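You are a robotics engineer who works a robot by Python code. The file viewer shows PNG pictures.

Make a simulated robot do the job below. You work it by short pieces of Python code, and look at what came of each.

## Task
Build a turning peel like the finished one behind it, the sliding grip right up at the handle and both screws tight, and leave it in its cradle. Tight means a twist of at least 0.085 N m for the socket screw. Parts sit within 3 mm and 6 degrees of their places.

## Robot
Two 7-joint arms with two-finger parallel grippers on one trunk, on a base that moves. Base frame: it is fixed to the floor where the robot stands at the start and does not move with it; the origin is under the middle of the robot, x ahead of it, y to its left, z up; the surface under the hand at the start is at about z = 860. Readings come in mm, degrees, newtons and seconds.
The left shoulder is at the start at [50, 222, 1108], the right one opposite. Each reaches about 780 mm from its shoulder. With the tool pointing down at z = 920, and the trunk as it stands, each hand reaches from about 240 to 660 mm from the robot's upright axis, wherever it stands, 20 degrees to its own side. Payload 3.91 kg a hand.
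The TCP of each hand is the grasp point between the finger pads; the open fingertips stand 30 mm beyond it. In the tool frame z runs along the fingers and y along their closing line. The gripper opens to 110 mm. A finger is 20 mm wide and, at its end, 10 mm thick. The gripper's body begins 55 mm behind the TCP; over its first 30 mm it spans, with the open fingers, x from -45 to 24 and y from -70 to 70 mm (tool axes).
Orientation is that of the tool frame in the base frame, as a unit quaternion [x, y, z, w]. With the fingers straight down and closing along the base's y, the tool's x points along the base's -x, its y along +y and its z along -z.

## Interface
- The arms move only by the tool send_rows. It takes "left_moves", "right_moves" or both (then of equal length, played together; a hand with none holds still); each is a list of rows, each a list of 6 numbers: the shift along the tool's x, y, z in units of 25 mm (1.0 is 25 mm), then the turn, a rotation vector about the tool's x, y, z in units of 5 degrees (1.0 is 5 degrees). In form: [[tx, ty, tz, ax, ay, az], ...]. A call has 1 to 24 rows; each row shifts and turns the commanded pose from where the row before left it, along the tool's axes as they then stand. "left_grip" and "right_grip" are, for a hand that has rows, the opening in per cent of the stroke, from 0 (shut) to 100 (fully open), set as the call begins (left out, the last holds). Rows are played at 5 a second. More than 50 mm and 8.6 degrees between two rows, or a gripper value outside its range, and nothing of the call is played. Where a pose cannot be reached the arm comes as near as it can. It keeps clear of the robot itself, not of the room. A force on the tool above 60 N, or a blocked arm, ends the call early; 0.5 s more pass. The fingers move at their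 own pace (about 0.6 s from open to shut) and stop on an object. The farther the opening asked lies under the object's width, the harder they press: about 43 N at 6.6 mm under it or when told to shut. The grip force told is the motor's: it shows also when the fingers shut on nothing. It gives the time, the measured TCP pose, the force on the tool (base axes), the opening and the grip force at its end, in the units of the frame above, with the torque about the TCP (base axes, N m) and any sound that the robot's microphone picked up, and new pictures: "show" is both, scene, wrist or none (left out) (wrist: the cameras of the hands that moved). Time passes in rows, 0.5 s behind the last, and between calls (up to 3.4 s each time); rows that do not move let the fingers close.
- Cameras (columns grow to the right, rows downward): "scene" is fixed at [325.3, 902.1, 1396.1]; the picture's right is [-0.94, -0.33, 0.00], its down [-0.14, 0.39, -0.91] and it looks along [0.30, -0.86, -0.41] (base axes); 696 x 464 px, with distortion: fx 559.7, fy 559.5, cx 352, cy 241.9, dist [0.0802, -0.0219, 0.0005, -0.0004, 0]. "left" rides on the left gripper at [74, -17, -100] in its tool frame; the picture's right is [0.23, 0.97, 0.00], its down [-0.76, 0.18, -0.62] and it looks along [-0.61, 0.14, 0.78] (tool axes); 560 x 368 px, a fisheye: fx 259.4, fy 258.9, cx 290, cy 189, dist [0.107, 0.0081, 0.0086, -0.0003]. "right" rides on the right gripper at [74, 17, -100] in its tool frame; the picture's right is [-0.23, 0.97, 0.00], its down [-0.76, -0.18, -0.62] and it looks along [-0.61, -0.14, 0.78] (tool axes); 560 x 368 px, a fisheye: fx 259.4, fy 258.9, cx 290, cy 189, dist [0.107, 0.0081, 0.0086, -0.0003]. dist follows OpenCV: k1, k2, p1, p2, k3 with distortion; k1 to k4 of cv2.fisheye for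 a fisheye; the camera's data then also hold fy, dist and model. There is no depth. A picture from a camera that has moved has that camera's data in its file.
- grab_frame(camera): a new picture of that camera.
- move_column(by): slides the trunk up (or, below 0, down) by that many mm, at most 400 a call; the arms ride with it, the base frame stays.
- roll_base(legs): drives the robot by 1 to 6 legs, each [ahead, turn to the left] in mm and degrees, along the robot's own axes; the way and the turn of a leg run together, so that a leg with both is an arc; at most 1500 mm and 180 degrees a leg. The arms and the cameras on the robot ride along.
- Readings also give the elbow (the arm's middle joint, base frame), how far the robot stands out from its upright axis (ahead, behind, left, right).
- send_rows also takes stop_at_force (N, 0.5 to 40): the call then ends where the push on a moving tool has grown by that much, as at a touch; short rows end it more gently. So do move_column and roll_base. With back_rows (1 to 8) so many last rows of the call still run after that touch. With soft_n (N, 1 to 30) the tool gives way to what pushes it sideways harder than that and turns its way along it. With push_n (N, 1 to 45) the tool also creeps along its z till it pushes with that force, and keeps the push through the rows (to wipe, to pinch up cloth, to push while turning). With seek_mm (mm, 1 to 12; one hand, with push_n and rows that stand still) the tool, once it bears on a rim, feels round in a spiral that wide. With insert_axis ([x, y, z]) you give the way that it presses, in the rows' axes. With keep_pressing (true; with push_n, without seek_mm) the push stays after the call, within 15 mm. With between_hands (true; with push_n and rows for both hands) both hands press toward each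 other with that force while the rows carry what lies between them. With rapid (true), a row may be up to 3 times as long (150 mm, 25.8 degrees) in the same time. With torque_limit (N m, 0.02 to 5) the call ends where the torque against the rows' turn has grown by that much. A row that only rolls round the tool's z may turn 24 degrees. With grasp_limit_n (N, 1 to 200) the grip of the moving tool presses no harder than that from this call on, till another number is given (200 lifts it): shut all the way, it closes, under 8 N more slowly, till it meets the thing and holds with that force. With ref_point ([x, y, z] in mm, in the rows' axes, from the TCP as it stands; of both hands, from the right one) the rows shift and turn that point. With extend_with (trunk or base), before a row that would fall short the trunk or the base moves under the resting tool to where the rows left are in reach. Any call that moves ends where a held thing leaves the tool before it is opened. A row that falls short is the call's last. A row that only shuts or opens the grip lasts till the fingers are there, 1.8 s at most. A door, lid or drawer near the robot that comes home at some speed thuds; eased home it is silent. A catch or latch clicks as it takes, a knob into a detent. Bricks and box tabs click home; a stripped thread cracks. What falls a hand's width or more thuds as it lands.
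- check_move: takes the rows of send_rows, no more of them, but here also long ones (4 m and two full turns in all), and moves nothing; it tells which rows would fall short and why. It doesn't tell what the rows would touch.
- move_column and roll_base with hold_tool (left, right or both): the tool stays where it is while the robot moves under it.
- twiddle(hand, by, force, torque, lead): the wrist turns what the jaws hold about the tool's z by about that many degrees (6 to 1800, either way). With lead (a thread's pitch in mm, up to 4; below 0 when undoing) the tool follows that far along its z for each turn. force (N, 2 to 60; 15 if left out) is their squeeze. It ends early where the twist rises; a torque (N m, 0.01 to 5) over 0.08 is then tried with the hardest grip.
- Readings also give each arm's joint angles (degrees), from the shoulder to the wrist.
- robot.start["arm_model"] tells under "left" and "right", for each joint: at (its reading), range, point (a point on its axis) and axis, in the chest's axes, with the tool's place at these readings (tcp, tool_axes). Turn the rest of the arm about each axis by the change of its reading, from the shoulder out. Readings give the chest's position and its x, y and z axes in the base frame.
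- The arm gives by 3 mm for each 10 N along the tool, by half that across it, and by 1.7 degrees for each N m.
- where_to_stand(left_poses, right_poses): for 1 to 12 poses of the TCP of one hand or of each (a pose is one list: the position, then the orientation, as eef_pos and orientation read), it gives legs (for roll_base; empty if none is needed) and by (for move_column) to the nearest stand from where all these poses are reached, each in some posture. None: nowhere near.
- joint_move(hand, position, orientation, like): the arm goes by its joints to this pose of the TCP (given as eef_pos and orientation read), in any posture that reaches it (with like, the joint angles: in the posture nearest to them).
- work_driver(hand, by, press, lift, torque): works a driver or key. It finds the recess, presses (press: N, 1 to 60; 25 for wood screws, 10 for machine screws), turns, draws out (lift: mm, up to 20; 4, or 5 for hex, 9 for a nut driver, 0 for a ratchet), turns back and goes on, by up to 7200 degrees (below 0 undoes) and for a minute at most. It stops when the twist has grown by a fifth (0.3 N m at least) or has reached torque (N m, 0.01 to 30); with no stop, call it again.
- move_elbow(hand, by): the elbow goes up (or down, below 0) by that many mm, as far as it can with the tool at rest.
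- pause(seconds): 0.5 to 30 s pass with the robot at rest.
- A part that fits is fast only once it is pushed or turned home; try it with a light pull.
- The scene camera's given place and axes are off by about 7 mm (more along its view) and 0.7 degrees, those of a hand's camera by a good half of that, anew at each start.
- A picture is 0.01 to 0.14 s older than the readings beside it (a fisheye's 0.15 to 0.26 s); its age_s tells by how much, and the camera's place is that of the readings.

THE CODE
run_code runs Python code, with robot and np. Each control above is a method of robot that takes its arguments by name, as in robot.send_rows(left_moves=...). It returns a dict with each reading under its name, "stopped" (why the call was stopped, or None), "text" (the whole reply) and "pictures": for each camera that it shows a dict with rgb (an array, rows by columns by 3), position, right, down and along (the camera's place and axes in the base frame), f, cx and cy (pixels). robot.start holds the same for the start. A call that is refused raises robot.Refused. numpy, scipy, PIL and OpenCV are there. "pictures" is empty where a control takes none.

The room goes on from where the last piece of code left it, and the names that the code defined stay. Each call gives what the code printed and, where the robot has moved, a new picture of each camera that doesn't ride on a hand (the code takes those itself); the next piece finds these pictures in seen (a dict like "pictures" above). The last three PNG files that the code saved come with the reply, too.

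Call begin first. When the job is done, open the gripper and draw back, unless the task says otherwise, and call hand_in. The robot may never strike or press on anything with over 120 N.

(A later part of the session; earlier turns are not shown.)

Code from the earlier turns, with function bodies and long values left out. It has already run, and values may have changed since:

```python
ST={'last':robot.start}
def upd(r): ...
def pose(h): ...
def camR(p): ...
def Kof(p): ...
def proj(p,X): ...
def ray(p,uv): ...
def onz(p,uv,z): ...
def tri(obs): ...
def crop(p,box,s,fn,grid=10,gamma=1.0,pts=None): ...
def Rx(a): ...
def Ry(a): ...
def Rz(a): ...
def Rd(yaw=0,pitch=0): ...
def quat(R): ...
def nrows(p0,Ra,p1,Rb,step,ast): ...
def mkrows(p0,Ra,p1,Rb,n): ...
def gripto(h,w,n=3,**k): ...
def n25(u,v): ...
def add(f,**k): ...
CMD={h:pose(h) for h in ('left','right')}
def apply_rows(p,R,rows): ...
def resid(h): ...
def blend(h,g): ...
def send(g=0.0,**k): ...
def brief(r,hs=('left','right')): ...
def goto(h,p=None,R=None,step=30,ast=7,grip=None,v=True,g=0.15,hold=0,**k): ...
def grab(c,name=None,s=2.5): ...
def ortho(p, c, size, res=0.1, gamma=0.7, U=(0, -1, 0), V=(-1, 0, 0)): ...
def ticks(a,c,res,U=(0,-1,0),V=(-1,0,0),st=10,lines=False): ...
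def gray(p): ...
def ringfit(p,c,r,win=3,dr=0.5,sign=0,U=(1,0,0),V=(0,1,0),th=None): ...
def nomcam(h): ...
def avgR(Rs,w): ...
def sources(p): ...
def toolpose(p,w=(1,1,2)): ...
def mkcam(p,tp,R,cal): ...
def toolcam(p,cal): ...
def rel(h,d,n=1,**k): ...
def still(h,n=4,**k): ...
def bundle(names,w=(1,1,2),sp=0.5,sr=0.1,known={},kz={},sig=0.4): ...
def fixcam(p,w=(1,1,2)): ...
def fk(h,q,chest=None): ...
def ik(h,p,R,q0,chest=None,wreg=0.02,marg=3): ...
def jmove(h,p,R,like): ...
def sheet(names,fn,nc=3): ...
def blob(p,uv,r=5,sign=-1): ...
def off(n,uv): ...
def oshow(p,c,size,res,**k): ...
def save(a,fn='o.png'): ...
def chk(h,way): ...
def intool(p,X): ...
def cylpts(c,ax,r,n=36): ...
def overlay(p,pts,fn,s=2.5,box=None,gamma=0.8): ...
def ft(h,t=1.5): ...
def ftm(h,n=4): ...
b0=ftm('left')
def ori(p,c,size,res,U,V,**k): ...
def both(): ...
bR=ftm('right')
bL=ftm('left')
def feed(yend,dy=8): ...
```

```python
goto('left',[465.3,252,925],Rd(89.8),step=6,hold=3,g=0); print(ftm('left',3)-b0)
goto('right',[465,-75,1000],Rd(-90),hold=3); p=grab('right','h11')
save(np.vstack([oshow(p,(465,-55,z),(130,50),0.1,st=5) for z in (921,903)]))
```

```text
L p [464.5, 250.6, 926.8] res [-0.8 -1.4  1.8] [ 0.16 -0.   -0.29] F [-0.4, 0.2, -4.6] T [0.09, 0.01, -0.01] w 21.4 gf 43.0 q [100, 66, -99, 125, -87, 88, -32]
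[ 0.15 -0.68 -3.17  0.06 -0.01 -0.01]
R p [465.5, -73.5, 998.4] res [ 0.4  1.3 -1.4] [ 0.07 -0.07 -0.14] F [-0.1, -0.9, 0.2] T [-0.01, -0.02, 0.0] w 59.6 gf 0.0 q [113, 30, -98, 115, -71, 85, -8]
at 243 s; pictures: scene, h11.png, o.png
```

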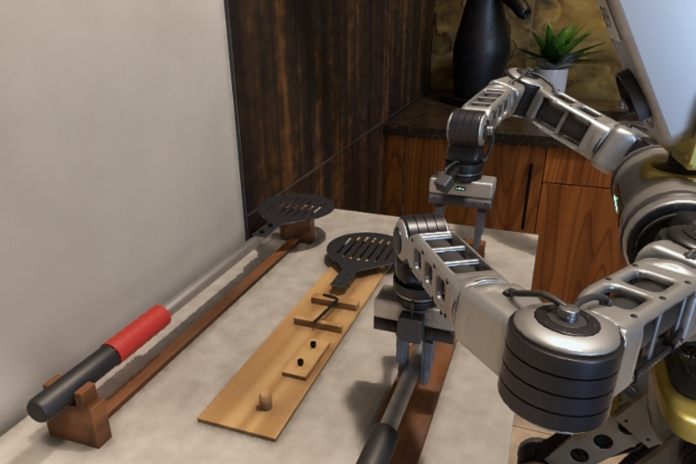

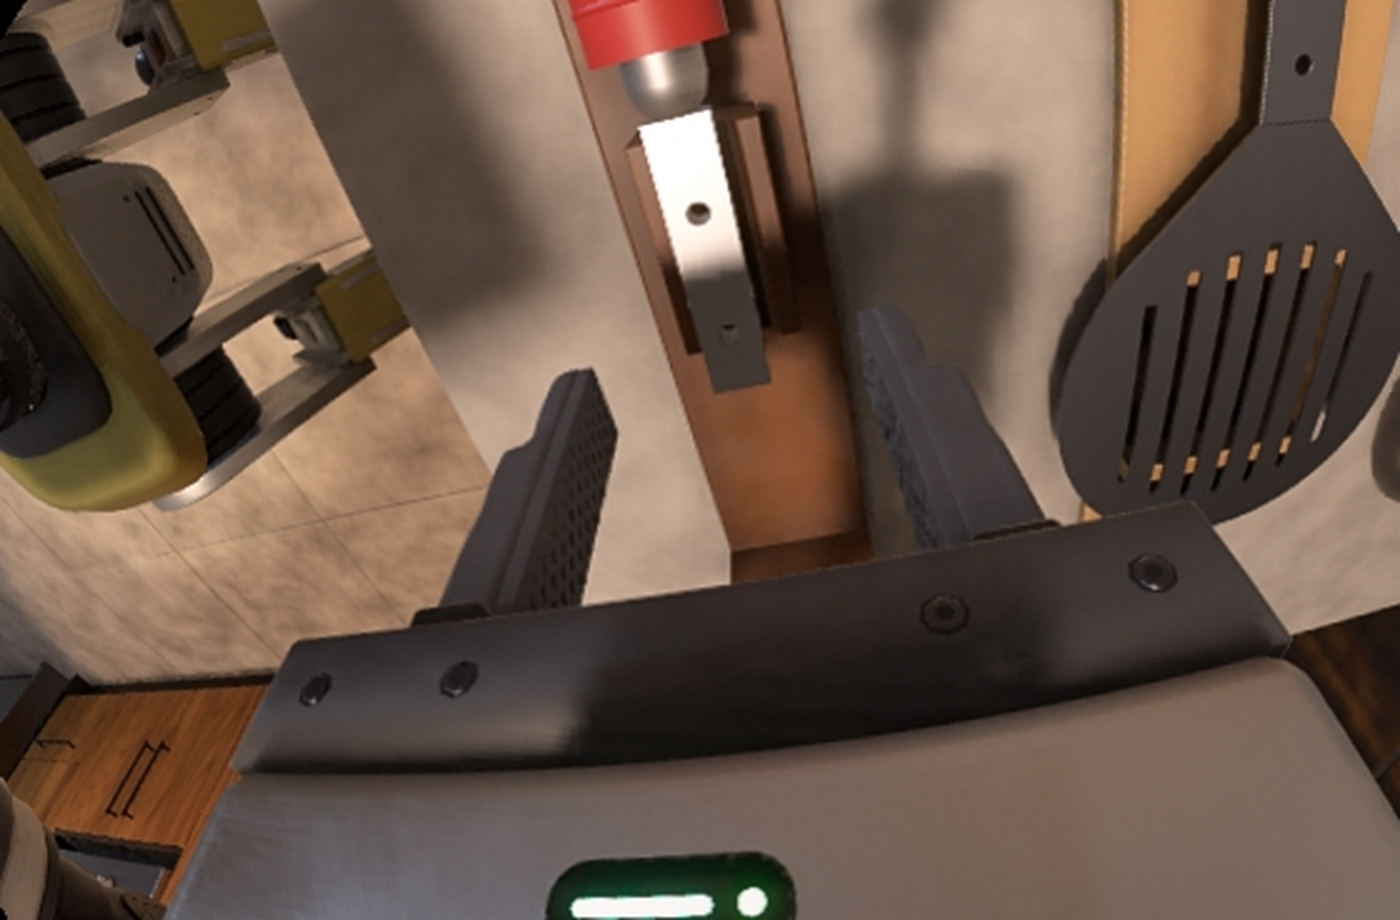

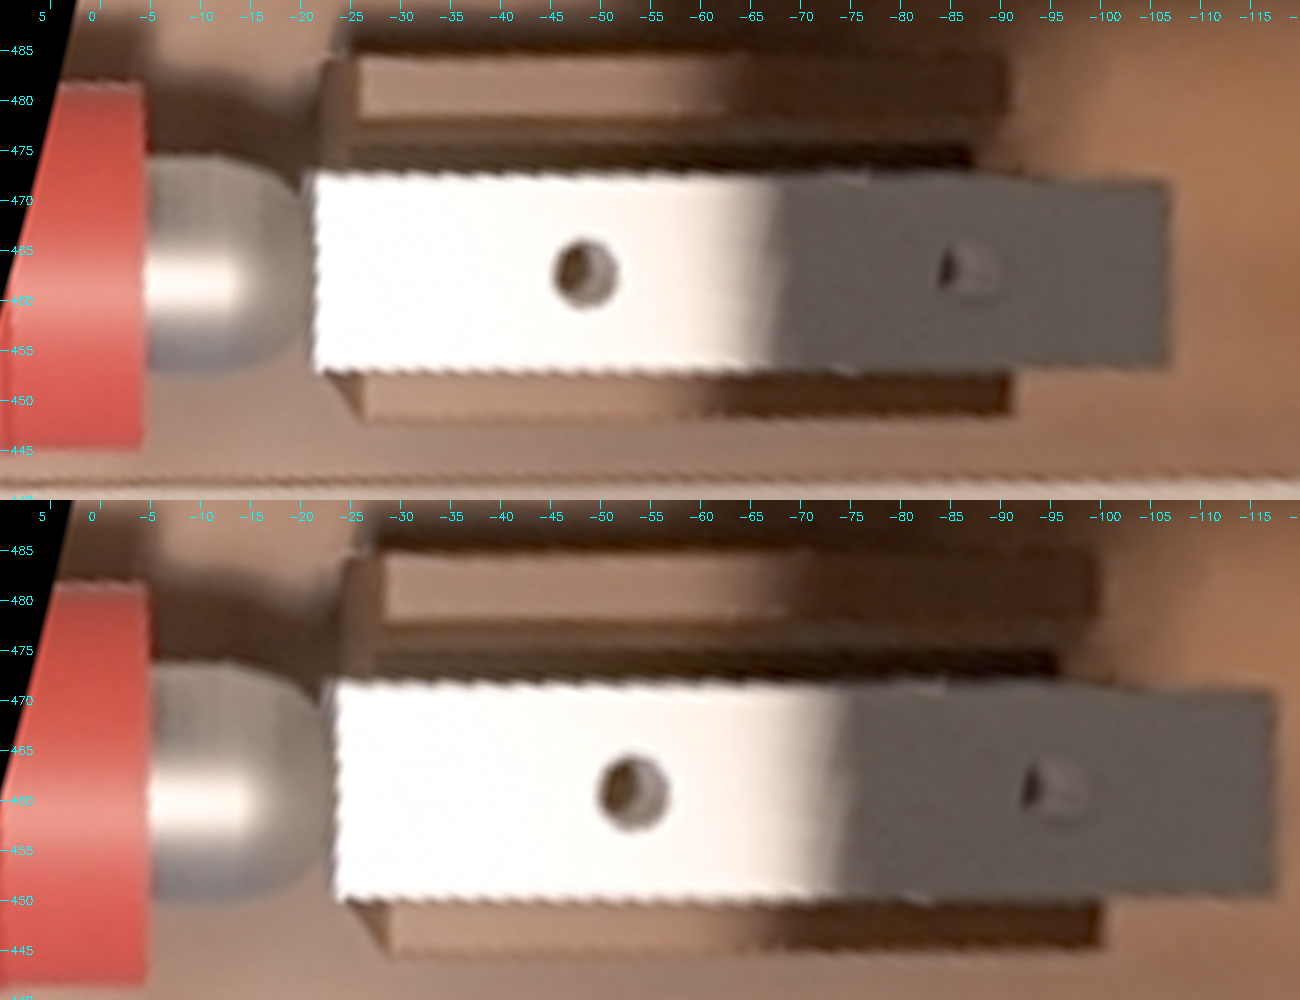

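```python
goto('left',[465.5,254.2,917],Rd(90.08),step=3,hold=3,g=0)
p=grab('right','h12',0); a1=oshow(p,(465,-55,913),(130,50),0.1,st=5)
for z in (914,912,911,910,909):
    goto('left',[465.5,254.2,z],hold=2,g=0,v=False); f=ftm('left',2)-b0; print(z,f)
    if f[2]>-0.8: break
p=grab('right','h13',0); save(np.vstack([a1,oshow(p,(465,-55,906.7),(130,50),0.1,st=5)]))
```

```text
L p [465.8, 252.0, 919.3] res [ 0.3 -2.2  2.3] [-0.08  0.41 -0.08] F [-0.5, 0.1, -3.3] T [0.15, 0.01, 0.18] w 21.4 gf 42.7 q [98, 66, -100, 125, -89, 86, -32]
914 [-0.85 -0.12 -3.62  0.06 -0.01  0.09]
912 [-0.7  -0.07 -3.62  0.05  0.    0.07]
911 [-1.5   0.33 -3.32  0.07 -0.01  0.06]
910 [-1.95 -0.17 -2.88  0.09  0.01  0.09]
909 [-2.5  -0.77 -2.33  0.08 -0.03  0.11]
at 253 s; pictures: scene, o.png
```

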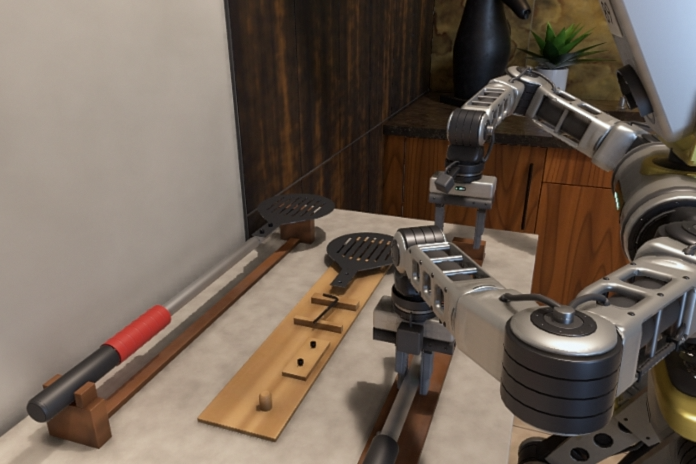

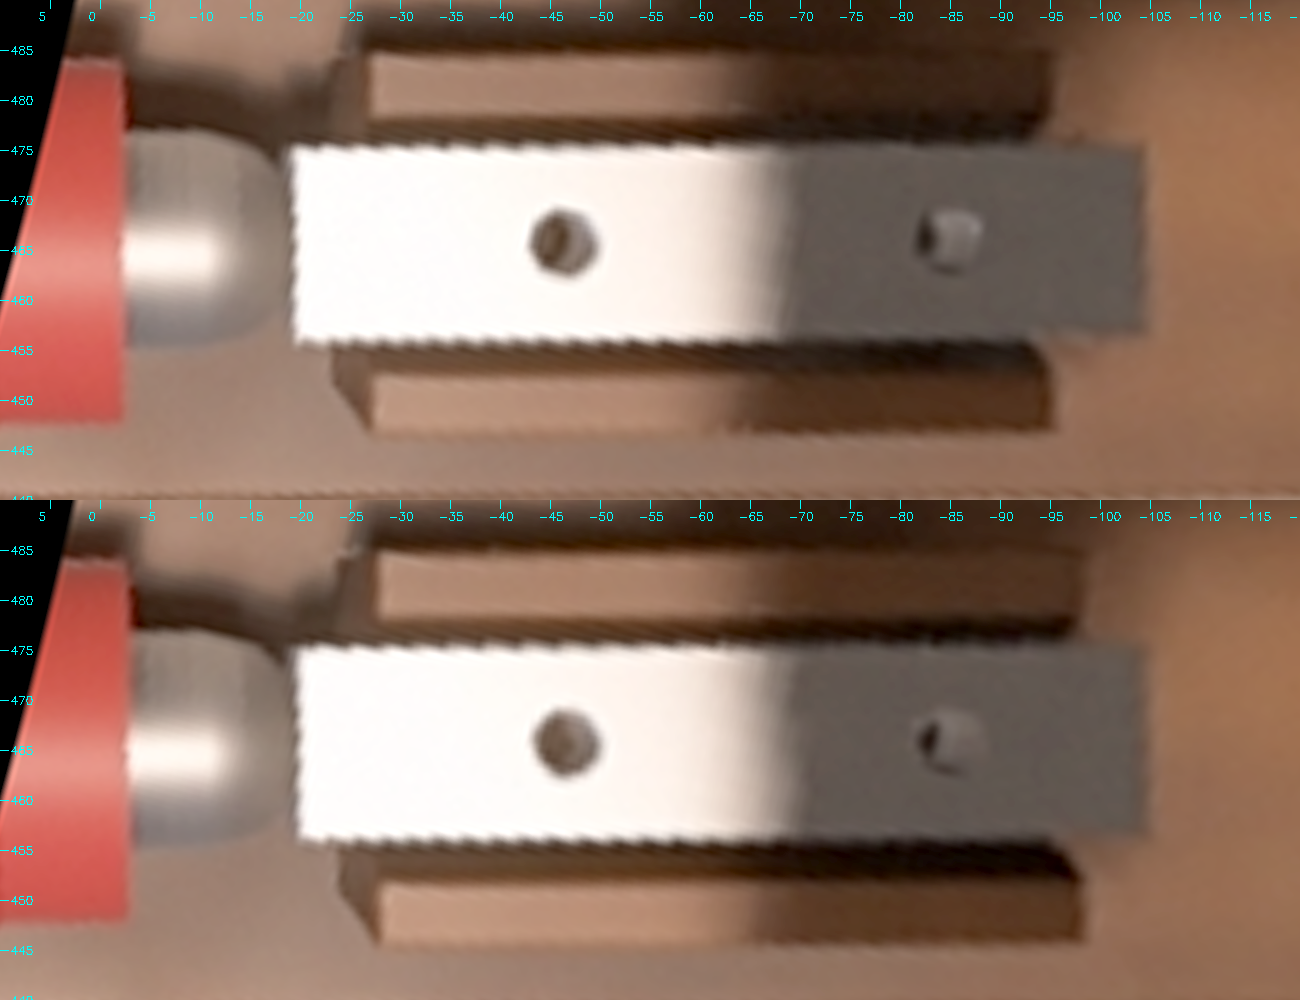

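```python
goto('left',[464.6,255.6,909.5],hold=2,g=0); print(ftm('left',3)-b0)
for z in (908.7,908,907.3,906.6):
    goto('left',[464.6,255.6,z],hold=2,g=0,v=False); f=ftm('left',3)-b0; print(z,f,ST['last']['left_eef_pos'])
    if f[2]>-0.8: break
p=grab('right','h14',0); save(oshow(p,(465,-55,906.7),(130,50),0.1,st=5))
```

```text
L p [466.4, 255.0, 910.6] res [ 1.8 -0.6  1.1] [-0.24  0.24 -0.24] F [-0.6, -0.1, -4.3] T [-0.04, -0.03, 0.05] w 21.4 gf 42.8 q [97, 67, -100, 125, -90, 85, -32]
[ 0.68 -0.04 -3.61 -0.   -0.03  0.01]
908.7 [ 0.78 -0.31 -2.37 -0.02 -0.01 -0.02] [466.0, 253.8, 911.3]
908 [ 1.05  1.09  1.06 -0.25 -0.06  0.01] [464.9, 253.4, 909.9]
at 260 s; pictures: scene, o.png
```

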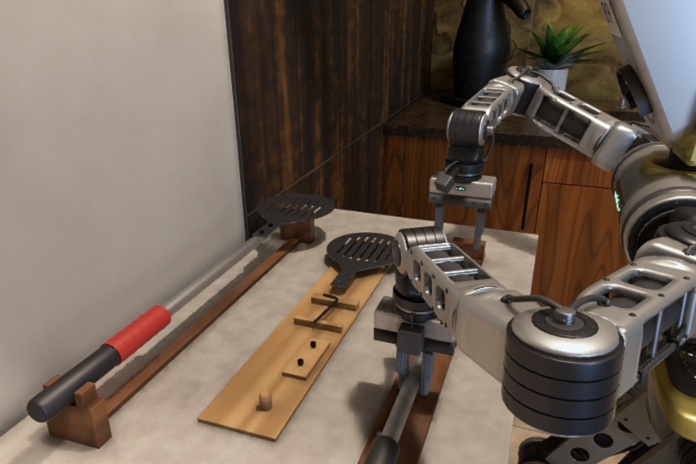

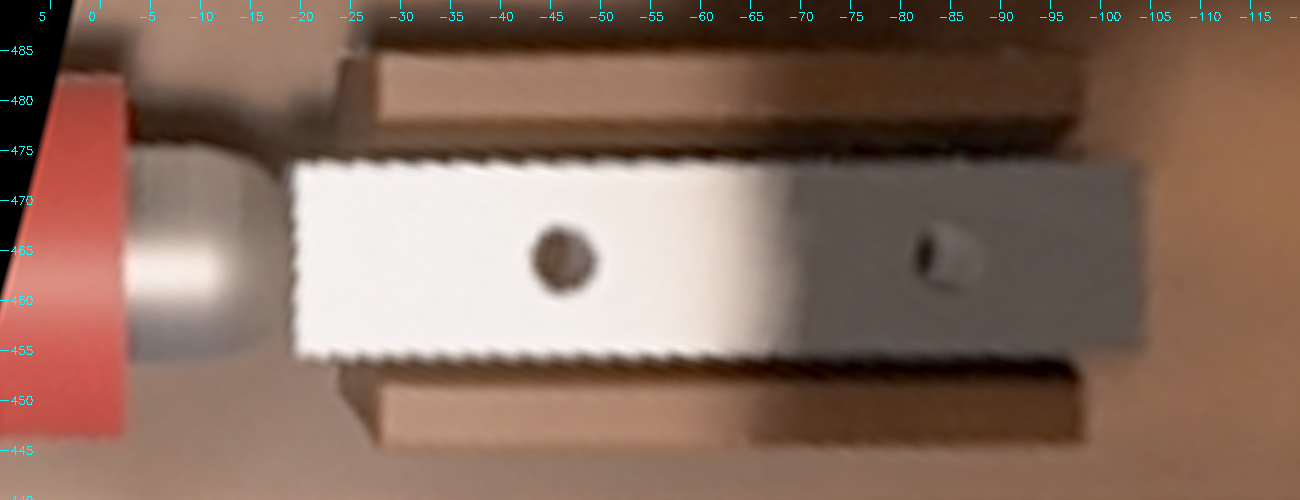

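```python
goto('left',[464.8,255.6,908.5],g=0,v=False); gripto('left',55,4)
goto('left',[465,255,975],step=12)
p=grab('right','h15',0); a1=oshow(p,(465,-55,906.7),(130,50),0.1,st=5)
goto('right',[470,-230,1040],Rd(-60))
goto('left',[465,72,965],Rd(90),hold=3,g=0.3); p=grab('left','e9',0); a2=oshow(p,(465,50,901.7),(130,50),0.1,st=5); save(np.vstack([a1,a2]))
```

```text
L p [466.0, 253.4, 909.3] res [ 1.2 -2.2  0.8] [-0.24  0.24 -0.24] F [-0.3, -0.2, -0.3] T [-0.02, -0.04, -0.01] w 55.6 gf 0.0 q [97, 67, -100, 125, -90, 85, -32]
L p [463.1, 253.7, 976.0] res [-1.6 -1.1  0.8] [-0.21  0.21 -0.21] F [0.0, 0.1, -0.6] T [-0.03, 0.03, 0.01] w 55.6 gf 0.1 q [103, 67, -94, 124, -80, 94, -32]
R p [471.7, -228.4, 1039.7] res [ 1.4  1.4 -0.3] [-0.18 -0.12 -0.22] F [-0.5, 0.4, 0.2] T [0.0, 0.02, -0.02] w 59.6 gf 0.1 q [115, 59, -94, 119, -71, 98, -59]
L p [465.0, 72.9, 964.3] res [-0.   0.6 -0.5] [ 0.06 -0.06  0.  ] F [-0.3, -0.5, -0.1] T [0.01, 0.0, 0.0] w 55.6 gf 0.1 q [102, 31, -94, 117, -80, 88, -5]
at 269 s; pictures: scene, o.png
```

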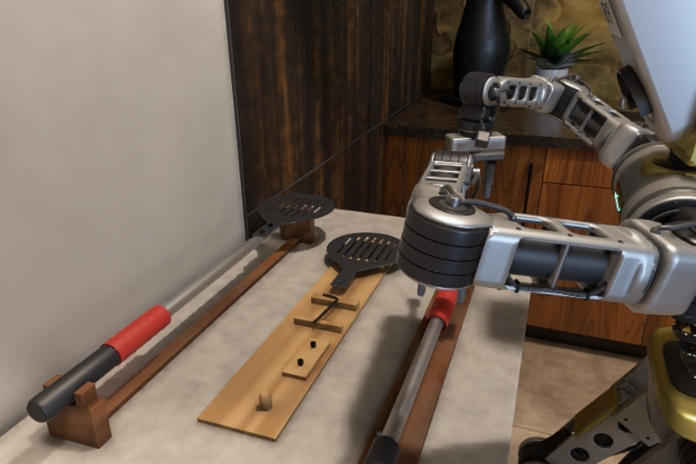

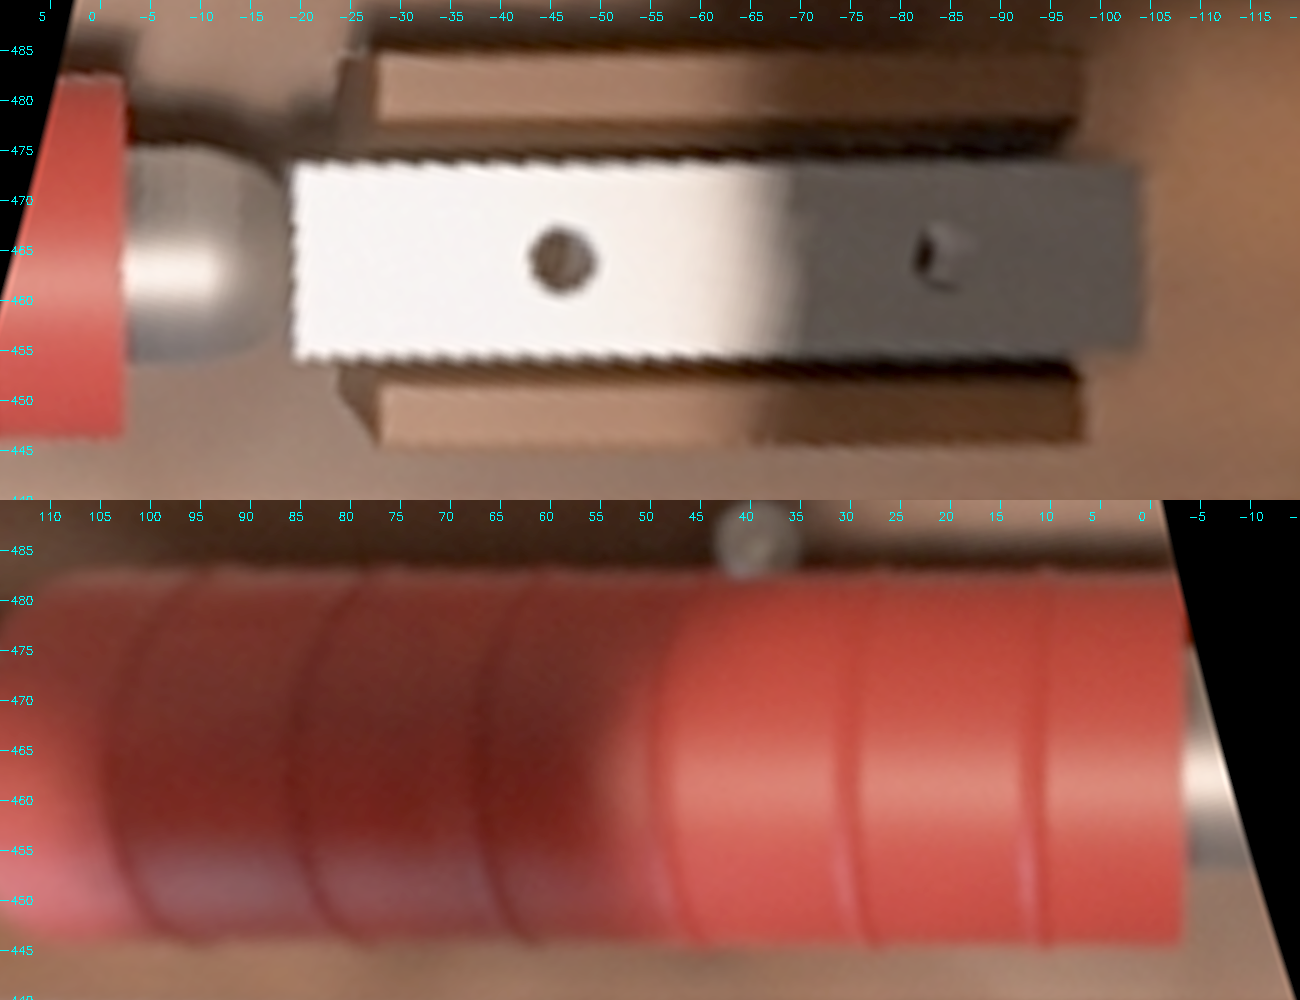

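```python
goto('left',[464.4,62,913],step=10,hold=2,g=0)
bL=ftm('left',4)
gripto('left',39,3); gripto('left',25,4,grasp_limit_n=20); print(ftm('left',3)-bL)
def slide(yend,dy=20):
    while CMD['left'][0][1]<yend-0.1:
        F=np.array(ST['last']['left_force'])-bL[:3]
        c=np.clip([F[0]*0.08,(F[2]+0.4)*0.15],-0.7,0.7)
        r=goto('left',CMD['left'][0]+[c[0],min(dy,yend-CMD['left'][0][1]),c[1]],step=5,hold=4,g=0,v=False); F=np.array(r['left_force'])-bL[:3]; print(CMD['left'][0],F,np.array(r['left_ft_torque'])-bL[3:])
        if r['stopped'] or np.abs(F).max()>6: print('halt'); break
slide(335); grab('left','e10');
```

```text
L p [465.3, 60.6, 913.6] res [ 0.9 -1.4  0.6] [ 0.06 -0.06  0.  ] F [1.1, -0.3, -0.3] T [-0.04, -0.01, 0.0] w 55.6 gf 0.0 q [96, 28, -98, 116, -88, 83, -3]
L p [465.2, 60.7, 913.9] res [ 0.8 -1.3  0.9] [ 0.06 -0.06  0.  ] F [0.0, 0.2, -0.2] T [0.0, 0.0, -0.01] w 39.3 gf 0.2 q [96, 28, -98, 116, -88, 83, -3]
L p [465.2, 60.7, 913.9] res [ 0.8 -1.3  0.9] [ 0.06 -0.06  0.  ] F [0.5, 0.6, -0.9] T [-0.01, 0.01, -0.03] w 36.3 gf 17.6 q [96, 28, -98, 116, -88, 83, -3]
[-0.52  0.02 -0.21 -0.01  0.03 -0.02]
[464.34  82.   912.9 ] [0.17 0.15 1.12] [ 0.    0.07 -0.01]
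[464.36 102.   913.13] [-0.62  0.65 -0.17] [0.02 0.03 0.01]
[464.31 122.   913.16] [-1.62 -0.05 -0.07] [-0.02 -0.03 -0.03]
[464.18 142.   913.21] [ 0.88  0.45 -0.67] [-0.02  0.01 -0.04]
[464.25 162.   913.17] [-0.02 -0.55  3.02] [-0.04 -0.02 -0.01]
[464.24 182.   913.68] [0.68 0.05 0.03] [-0.05  0.    0.  ]
[464.3  202.   913.75] [-0.02  0.05 -0.27] [ 0.   -0.01 -0.01]
[464.3  222.   913.77] [-0.72 -0.45 -0.47] [ 0.02 -0.01  0.03]
[464.24 242.   913.75] [ 0.57  0.25 -0.97] [ 0.04  0.01 -0.02]
[464.28 262.   913.67] [ 0.57 -0.05 -0.78] [-0.03  0.02 -0.01]
[464.33 282.   913.61] [ 0.38  0.25 -0.17] [ 0.01 -0.01 -0.01]
[464.36 302.   913.65] [-0.33  0.45 -1.27] [0.02 0.03 0.  ]
[464.33 322.   913.51] [-0.62  0.25 -0.67] [ 0.02  0.   -0.02]
[464.28 335.   913.47] [ 0.17 -0.45 -0.57] [-0.01  0.04 -0.01]
at 303 s; pictures: scene, e10.png
```

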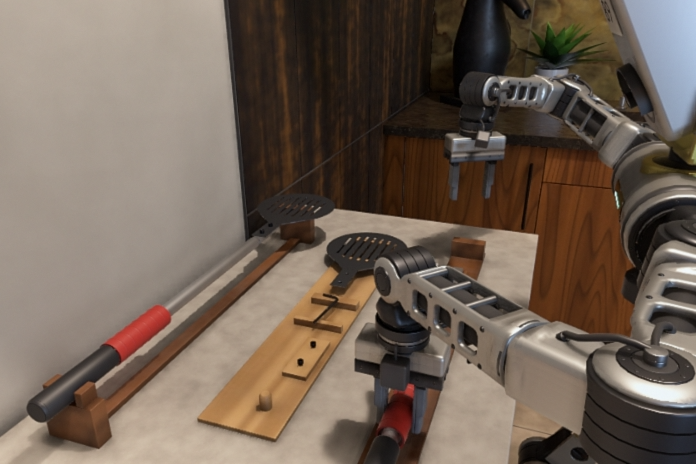

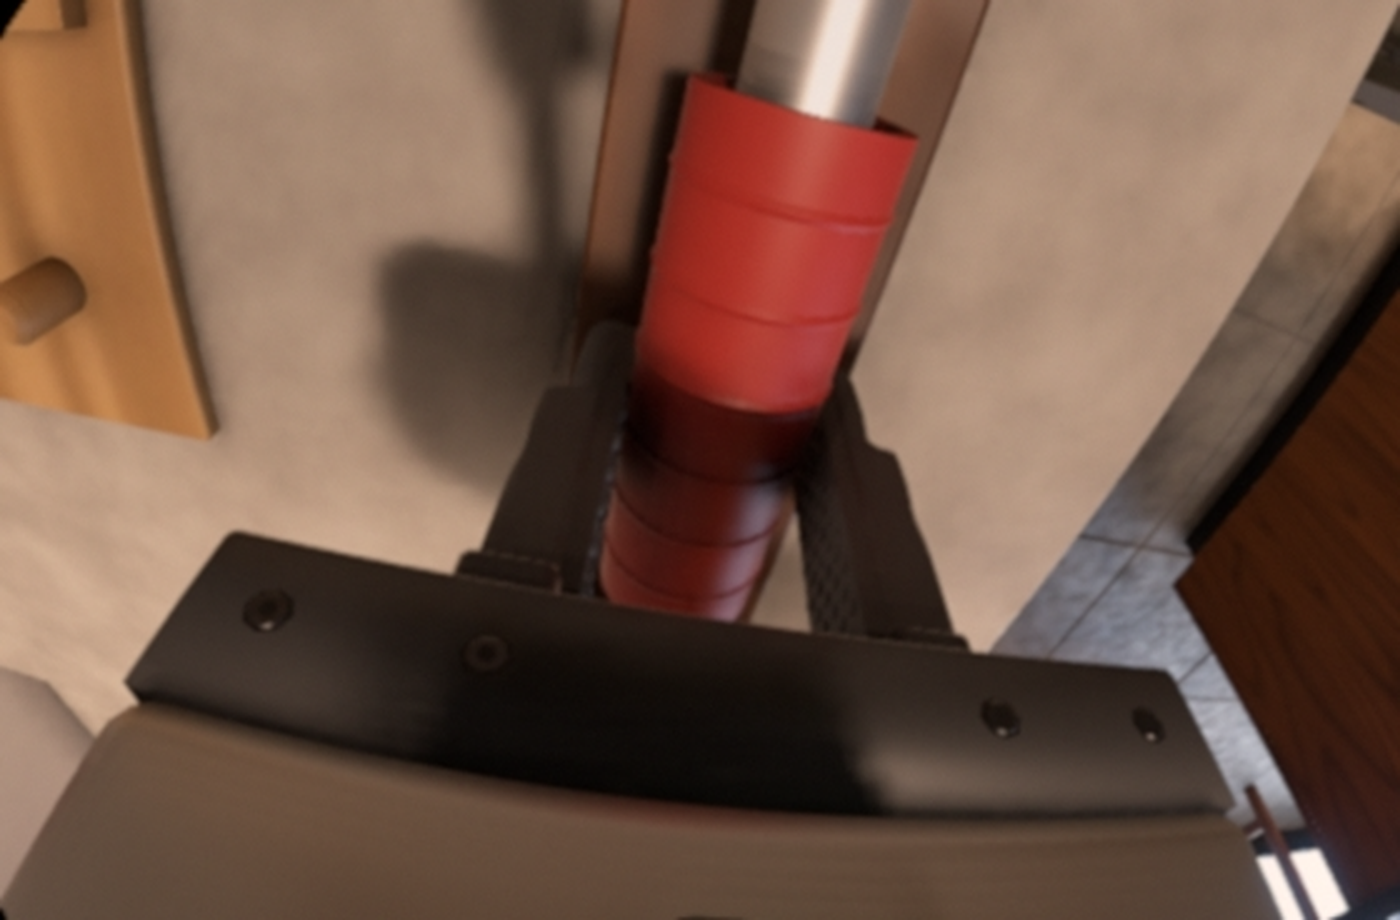

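```python
goto('left',CMD['left'][0]+[0,8,0],step=4,hold=3,g=0)
for i in range(14):
    r=goto('left',CMD['left'][0]+[0,1,0],hold=5,g=0,v=False); F=np.array(r['left_force'])-bL[:3]; print(CMD['left'][0],r['left_eef_pos'],F)
    if F[1]<-5: break
```

```text
L p [462.6, 340.9, 914.8] res [-1.7 -2.1  1.3] [ 0.06 -0.06  0.  ] F [-0.7, 0.3, -0.8] T [0.04, -0.01, 0.02] w 36.3 gf 17.8 q [96, 80, -98, 120, -90, 87, -50]
[464.28 344.   913.47] [464.3, 340.7, 914.1] [0.68 0.05 0.13]
[464.28 345.   913.47] [465.5, 343.6, 913.0] [-0.82  0.85 -0.57]
[464.28 346.   913.47] [464.2, 345.5, 913.2] [-0.22 -0.65 -0.67]
[464.28 347.   913.47] [464.7, 345.6, 913.3] [-0.62 -0.65 -0.67]
[464.28 348.   913.47] [463.5, 347.4, 913.3] [0.57 0.45 0.23]
[464.28 349.   913.47] [464.6, 348.3, 915.1] [-0.22  0.25 -0.27]
[464.28 350.   913.47] [464.6, 348.3, 915.0] [-0.82  1.25 -0.27]
[464.28 351.   913.47] [464.7, 348.5, 914.5] [-0.53 -0.45 -0.97]
[464.28 352.   913.47] [466.8, 351.2, 914.1] [ 0.08 -0.05 -1.08]
[464.28 353.   913.47] [464.9, 351.7, 913.5] [ 0.28 -2.15 -0.47]
[464.28 354.   913.47] [463.4, 351.8, 914.3] [ 0.17 -2.85  0.43]
[464.28 355.   913.47] [463.4, 351.9, 914.4] [-0.22 -6.05 -0.07]
at 319 s; pictures: scene
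```

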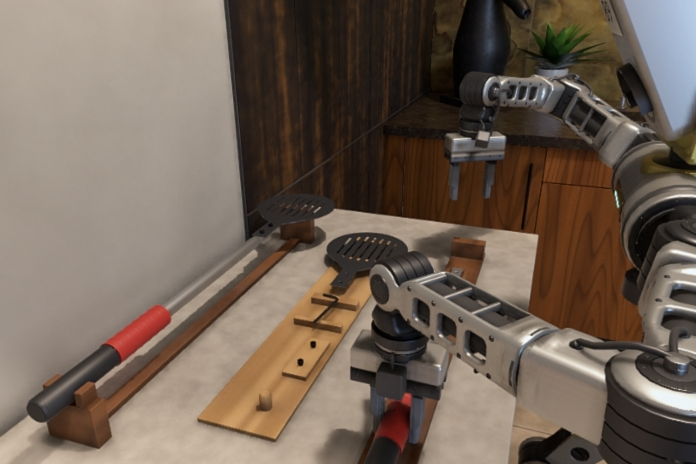

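```python
goto('left',CMD['left'][0]+[0,-0.8,0],hold=3,g=0)
gripto('left',56,4,grasp_limit_n=200)
goto('left',CMD['left'][0]+[0,0,60],step=10,g=0.2)
goto('left',[465,462,990],Rd(90),hold=3); p=grab('left','e11')
save(oshow(p,(465,420,901.7),(130,50),0.1,st=5))
```

```text
L p [463.4, 351.9, 914.4] res [-0.9 -2.3  0.9] [-0.02  0.02  0.  ] F [-0.9, -6.0, -0.2] T [0.02, -0.04, 0.07] w 36.3 gf 17.3 q [96, 82, -98, 120, -90, 88, -52]
L p [463.3, 352.2, 914.3] res [-1.  -2.   0.8] [-0.11 -0.06 -0.  ] F [0.1, 0.5, -0.4] T [0.0, -0.01, 0.0] w 56.2 gf 0.2 q [96, 82, -98, 120, -90, 88, -52]
L p [465.5, 353.8, 974.6] res [ 1.  -0.3  0.9] [-0.08 -0.05 -0.  ] F [-0.4, -0.7, -0.1] T [0.0, 0.01, 0.0] w 56.2 gf 0.1 q [101, 81, -92, 118, -84, 97, -52]
L p [465.1, 461.3, 991.0] res [ 0.1 -0.6  0.9] [-0.07 -0.07  0.  ] F [-0.3, 0.0, -0.9] T [0.01, 0.0, -0.03] w 56.2 gf 0.0 q [101, 88, -88, 104, -87, 102, -74]
at 325 s; pictures: scene, e11.png, o.png
```

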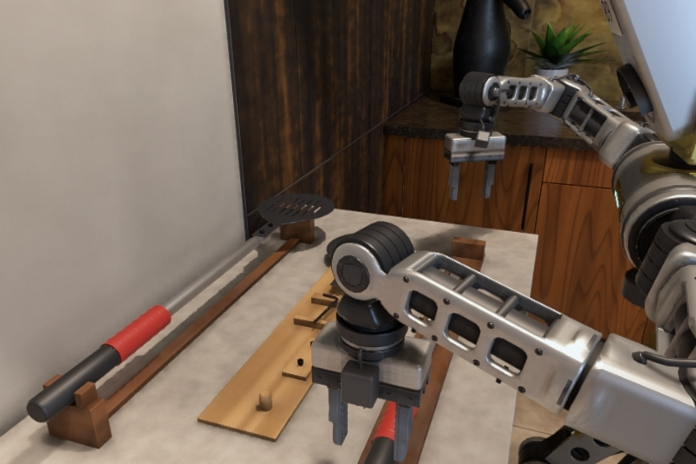

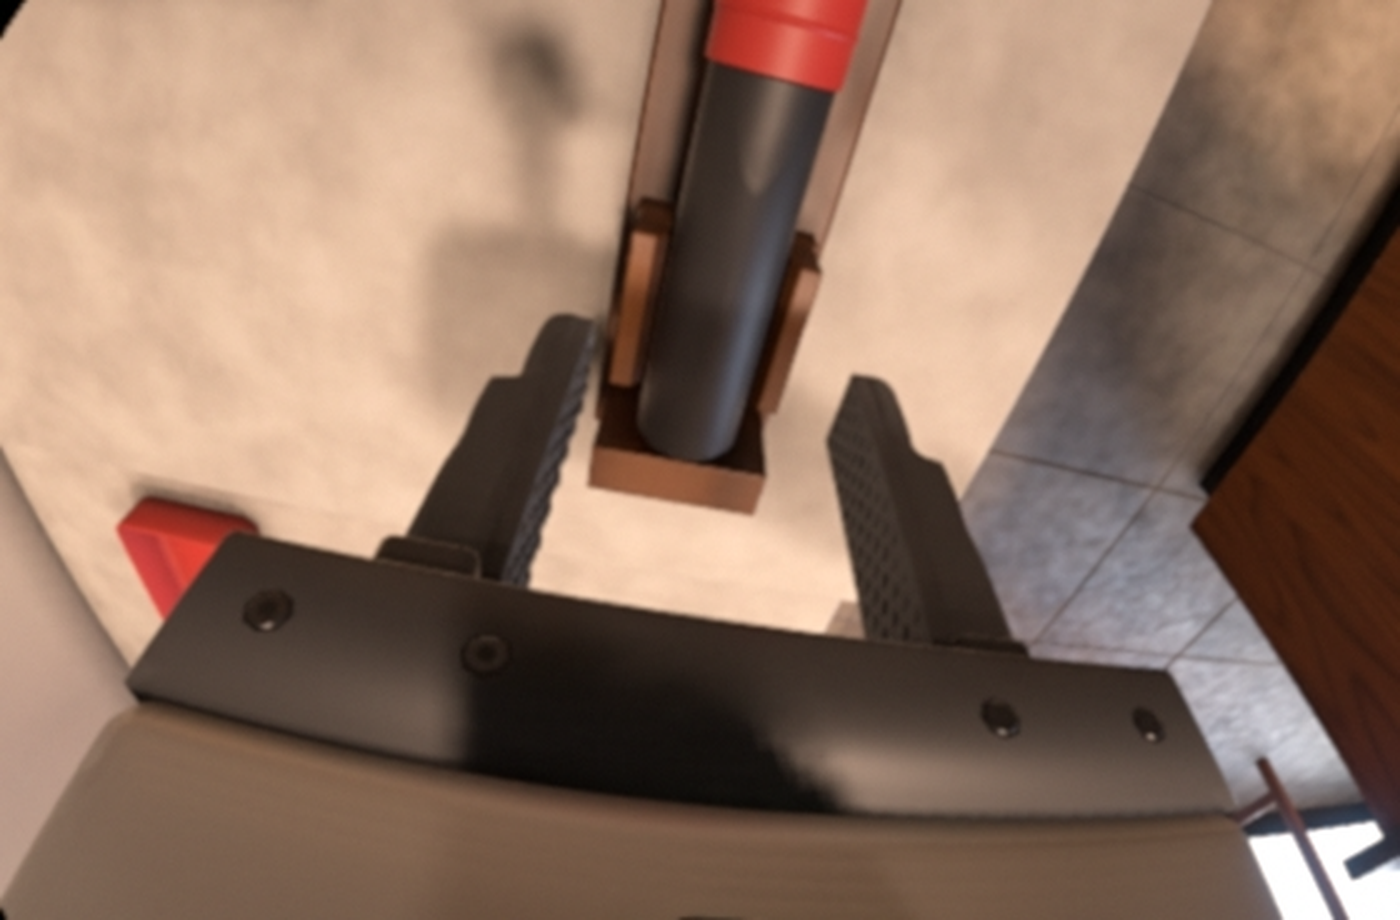

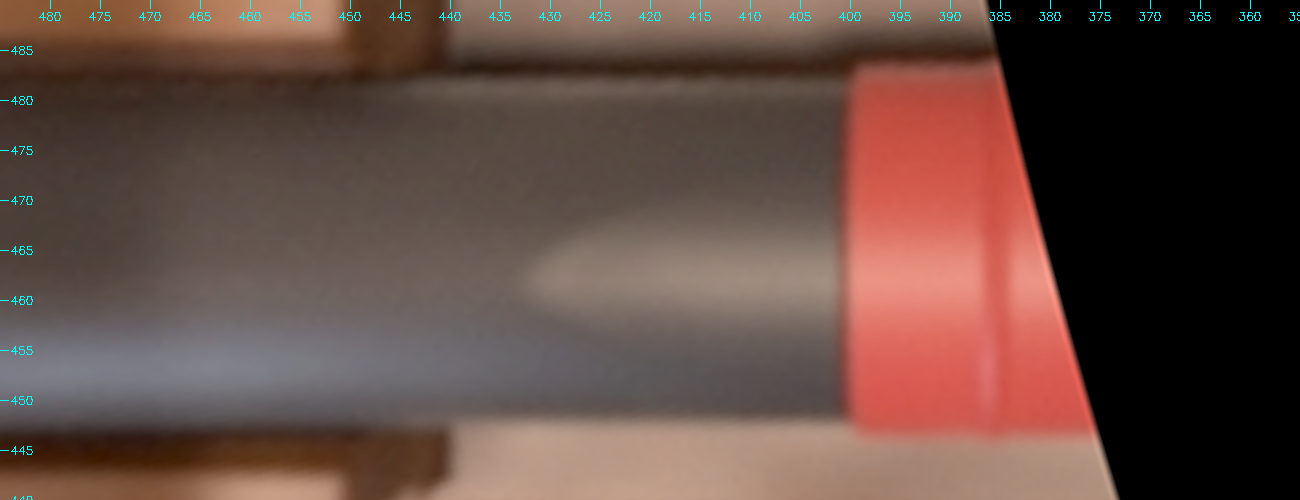

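```python
goto('left',[440,330,1060],Rd(45))
goto('right',[465,-75,985],Rd(-90),hold=3,grip=50); grab('right','k0',0)
goto('right',[440,-60,965],Rd(0,15),hold=3); grab('right','k1',0)
goto('right',[650,-25,950],Rd(0,20),hold=3); grab('right','k2')
goto('right',[676,-170,1000],Rd(-20),hold=3); grab('right','k3',0)
goto('right',[676,-45,950],Rd(-90),hold=3); grab('right','k4')
goto('right',[690,-25,950],Rd(-170),hold=3); grab('right','k5')
```

```text
L p [440.5, 327.3, 1061.9] res [ 0.4 -2.3  1.6] [-0.09 -0.04 -0.07] F [0.6, -0.6, 0.0] T [-0.02, -0.03, -0.03] w 56.2 gf 0.1 q [106, 77, -79, 120, -73, 111, -89]
R p [463.9, -70.4, 984.7] res [-0.9  3.9 -0.3] [-0.14 -0.    0.  ] F [-0.5, 0.2, -1.0] T [-0.02, 0.01, 0.03] w 55.0 gf 0.0 q [110, 30, -99, 116, -73, 84, -7]
R p [439.3, -58.7, 964.3] res [-0.6  1.1 -0.6] [ 0.26 -0.15  0.23] F [-0.2, -0.3, -0.4] T [0.02, 0.01, -0.02] w 55.0 gf 0.0 q [108, 28, -98, 130, -92, 83, -78]
R p [648.8, -24.0, 950.4] res [-1.   0.8  0.3] [-0.    0.16 -0.  ] F [-0.2, -0.2, 1.0] T [0.02, -0.02, 0.02] w 55.0 gf 0.0 q [101, 14, -102, 81, -97, 75, -111]
R p [676.9, -169.1, 998.7] res [ 0.8  0.8 -1.1] [ 0.1  -0.02  0.07] F [0.6, 0.4, 0.1] T [0.0, -0.01, 0.02] w 55.0 gf 0.0 q [102, 24, -97, 61, -79, 94, -124]
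R p [676.6, -43.5, 948.9] res [ 0.5  1.3 -0.9] [-0.07 -0.21  0.14] F [-0.2, 0.1, -0.6] T [0.01, 0.0, 0.0] w 55.0 gf 0.1 q [99, 5, -102, 50, -76, 87, -46]
R p [691.5, -24.7, 950.6] res [1.3 0.3 0.5] [0.19 0.11 0.08] F [0.5, -0.1, 0.3] T [0.0, 0.0, -0.01] w 55.0 gf 0.0 q [98, -3, -104, 37, -73, 88, 28]
at 343 s; pictures: scene, k2.png, k4.png, k5.png
```

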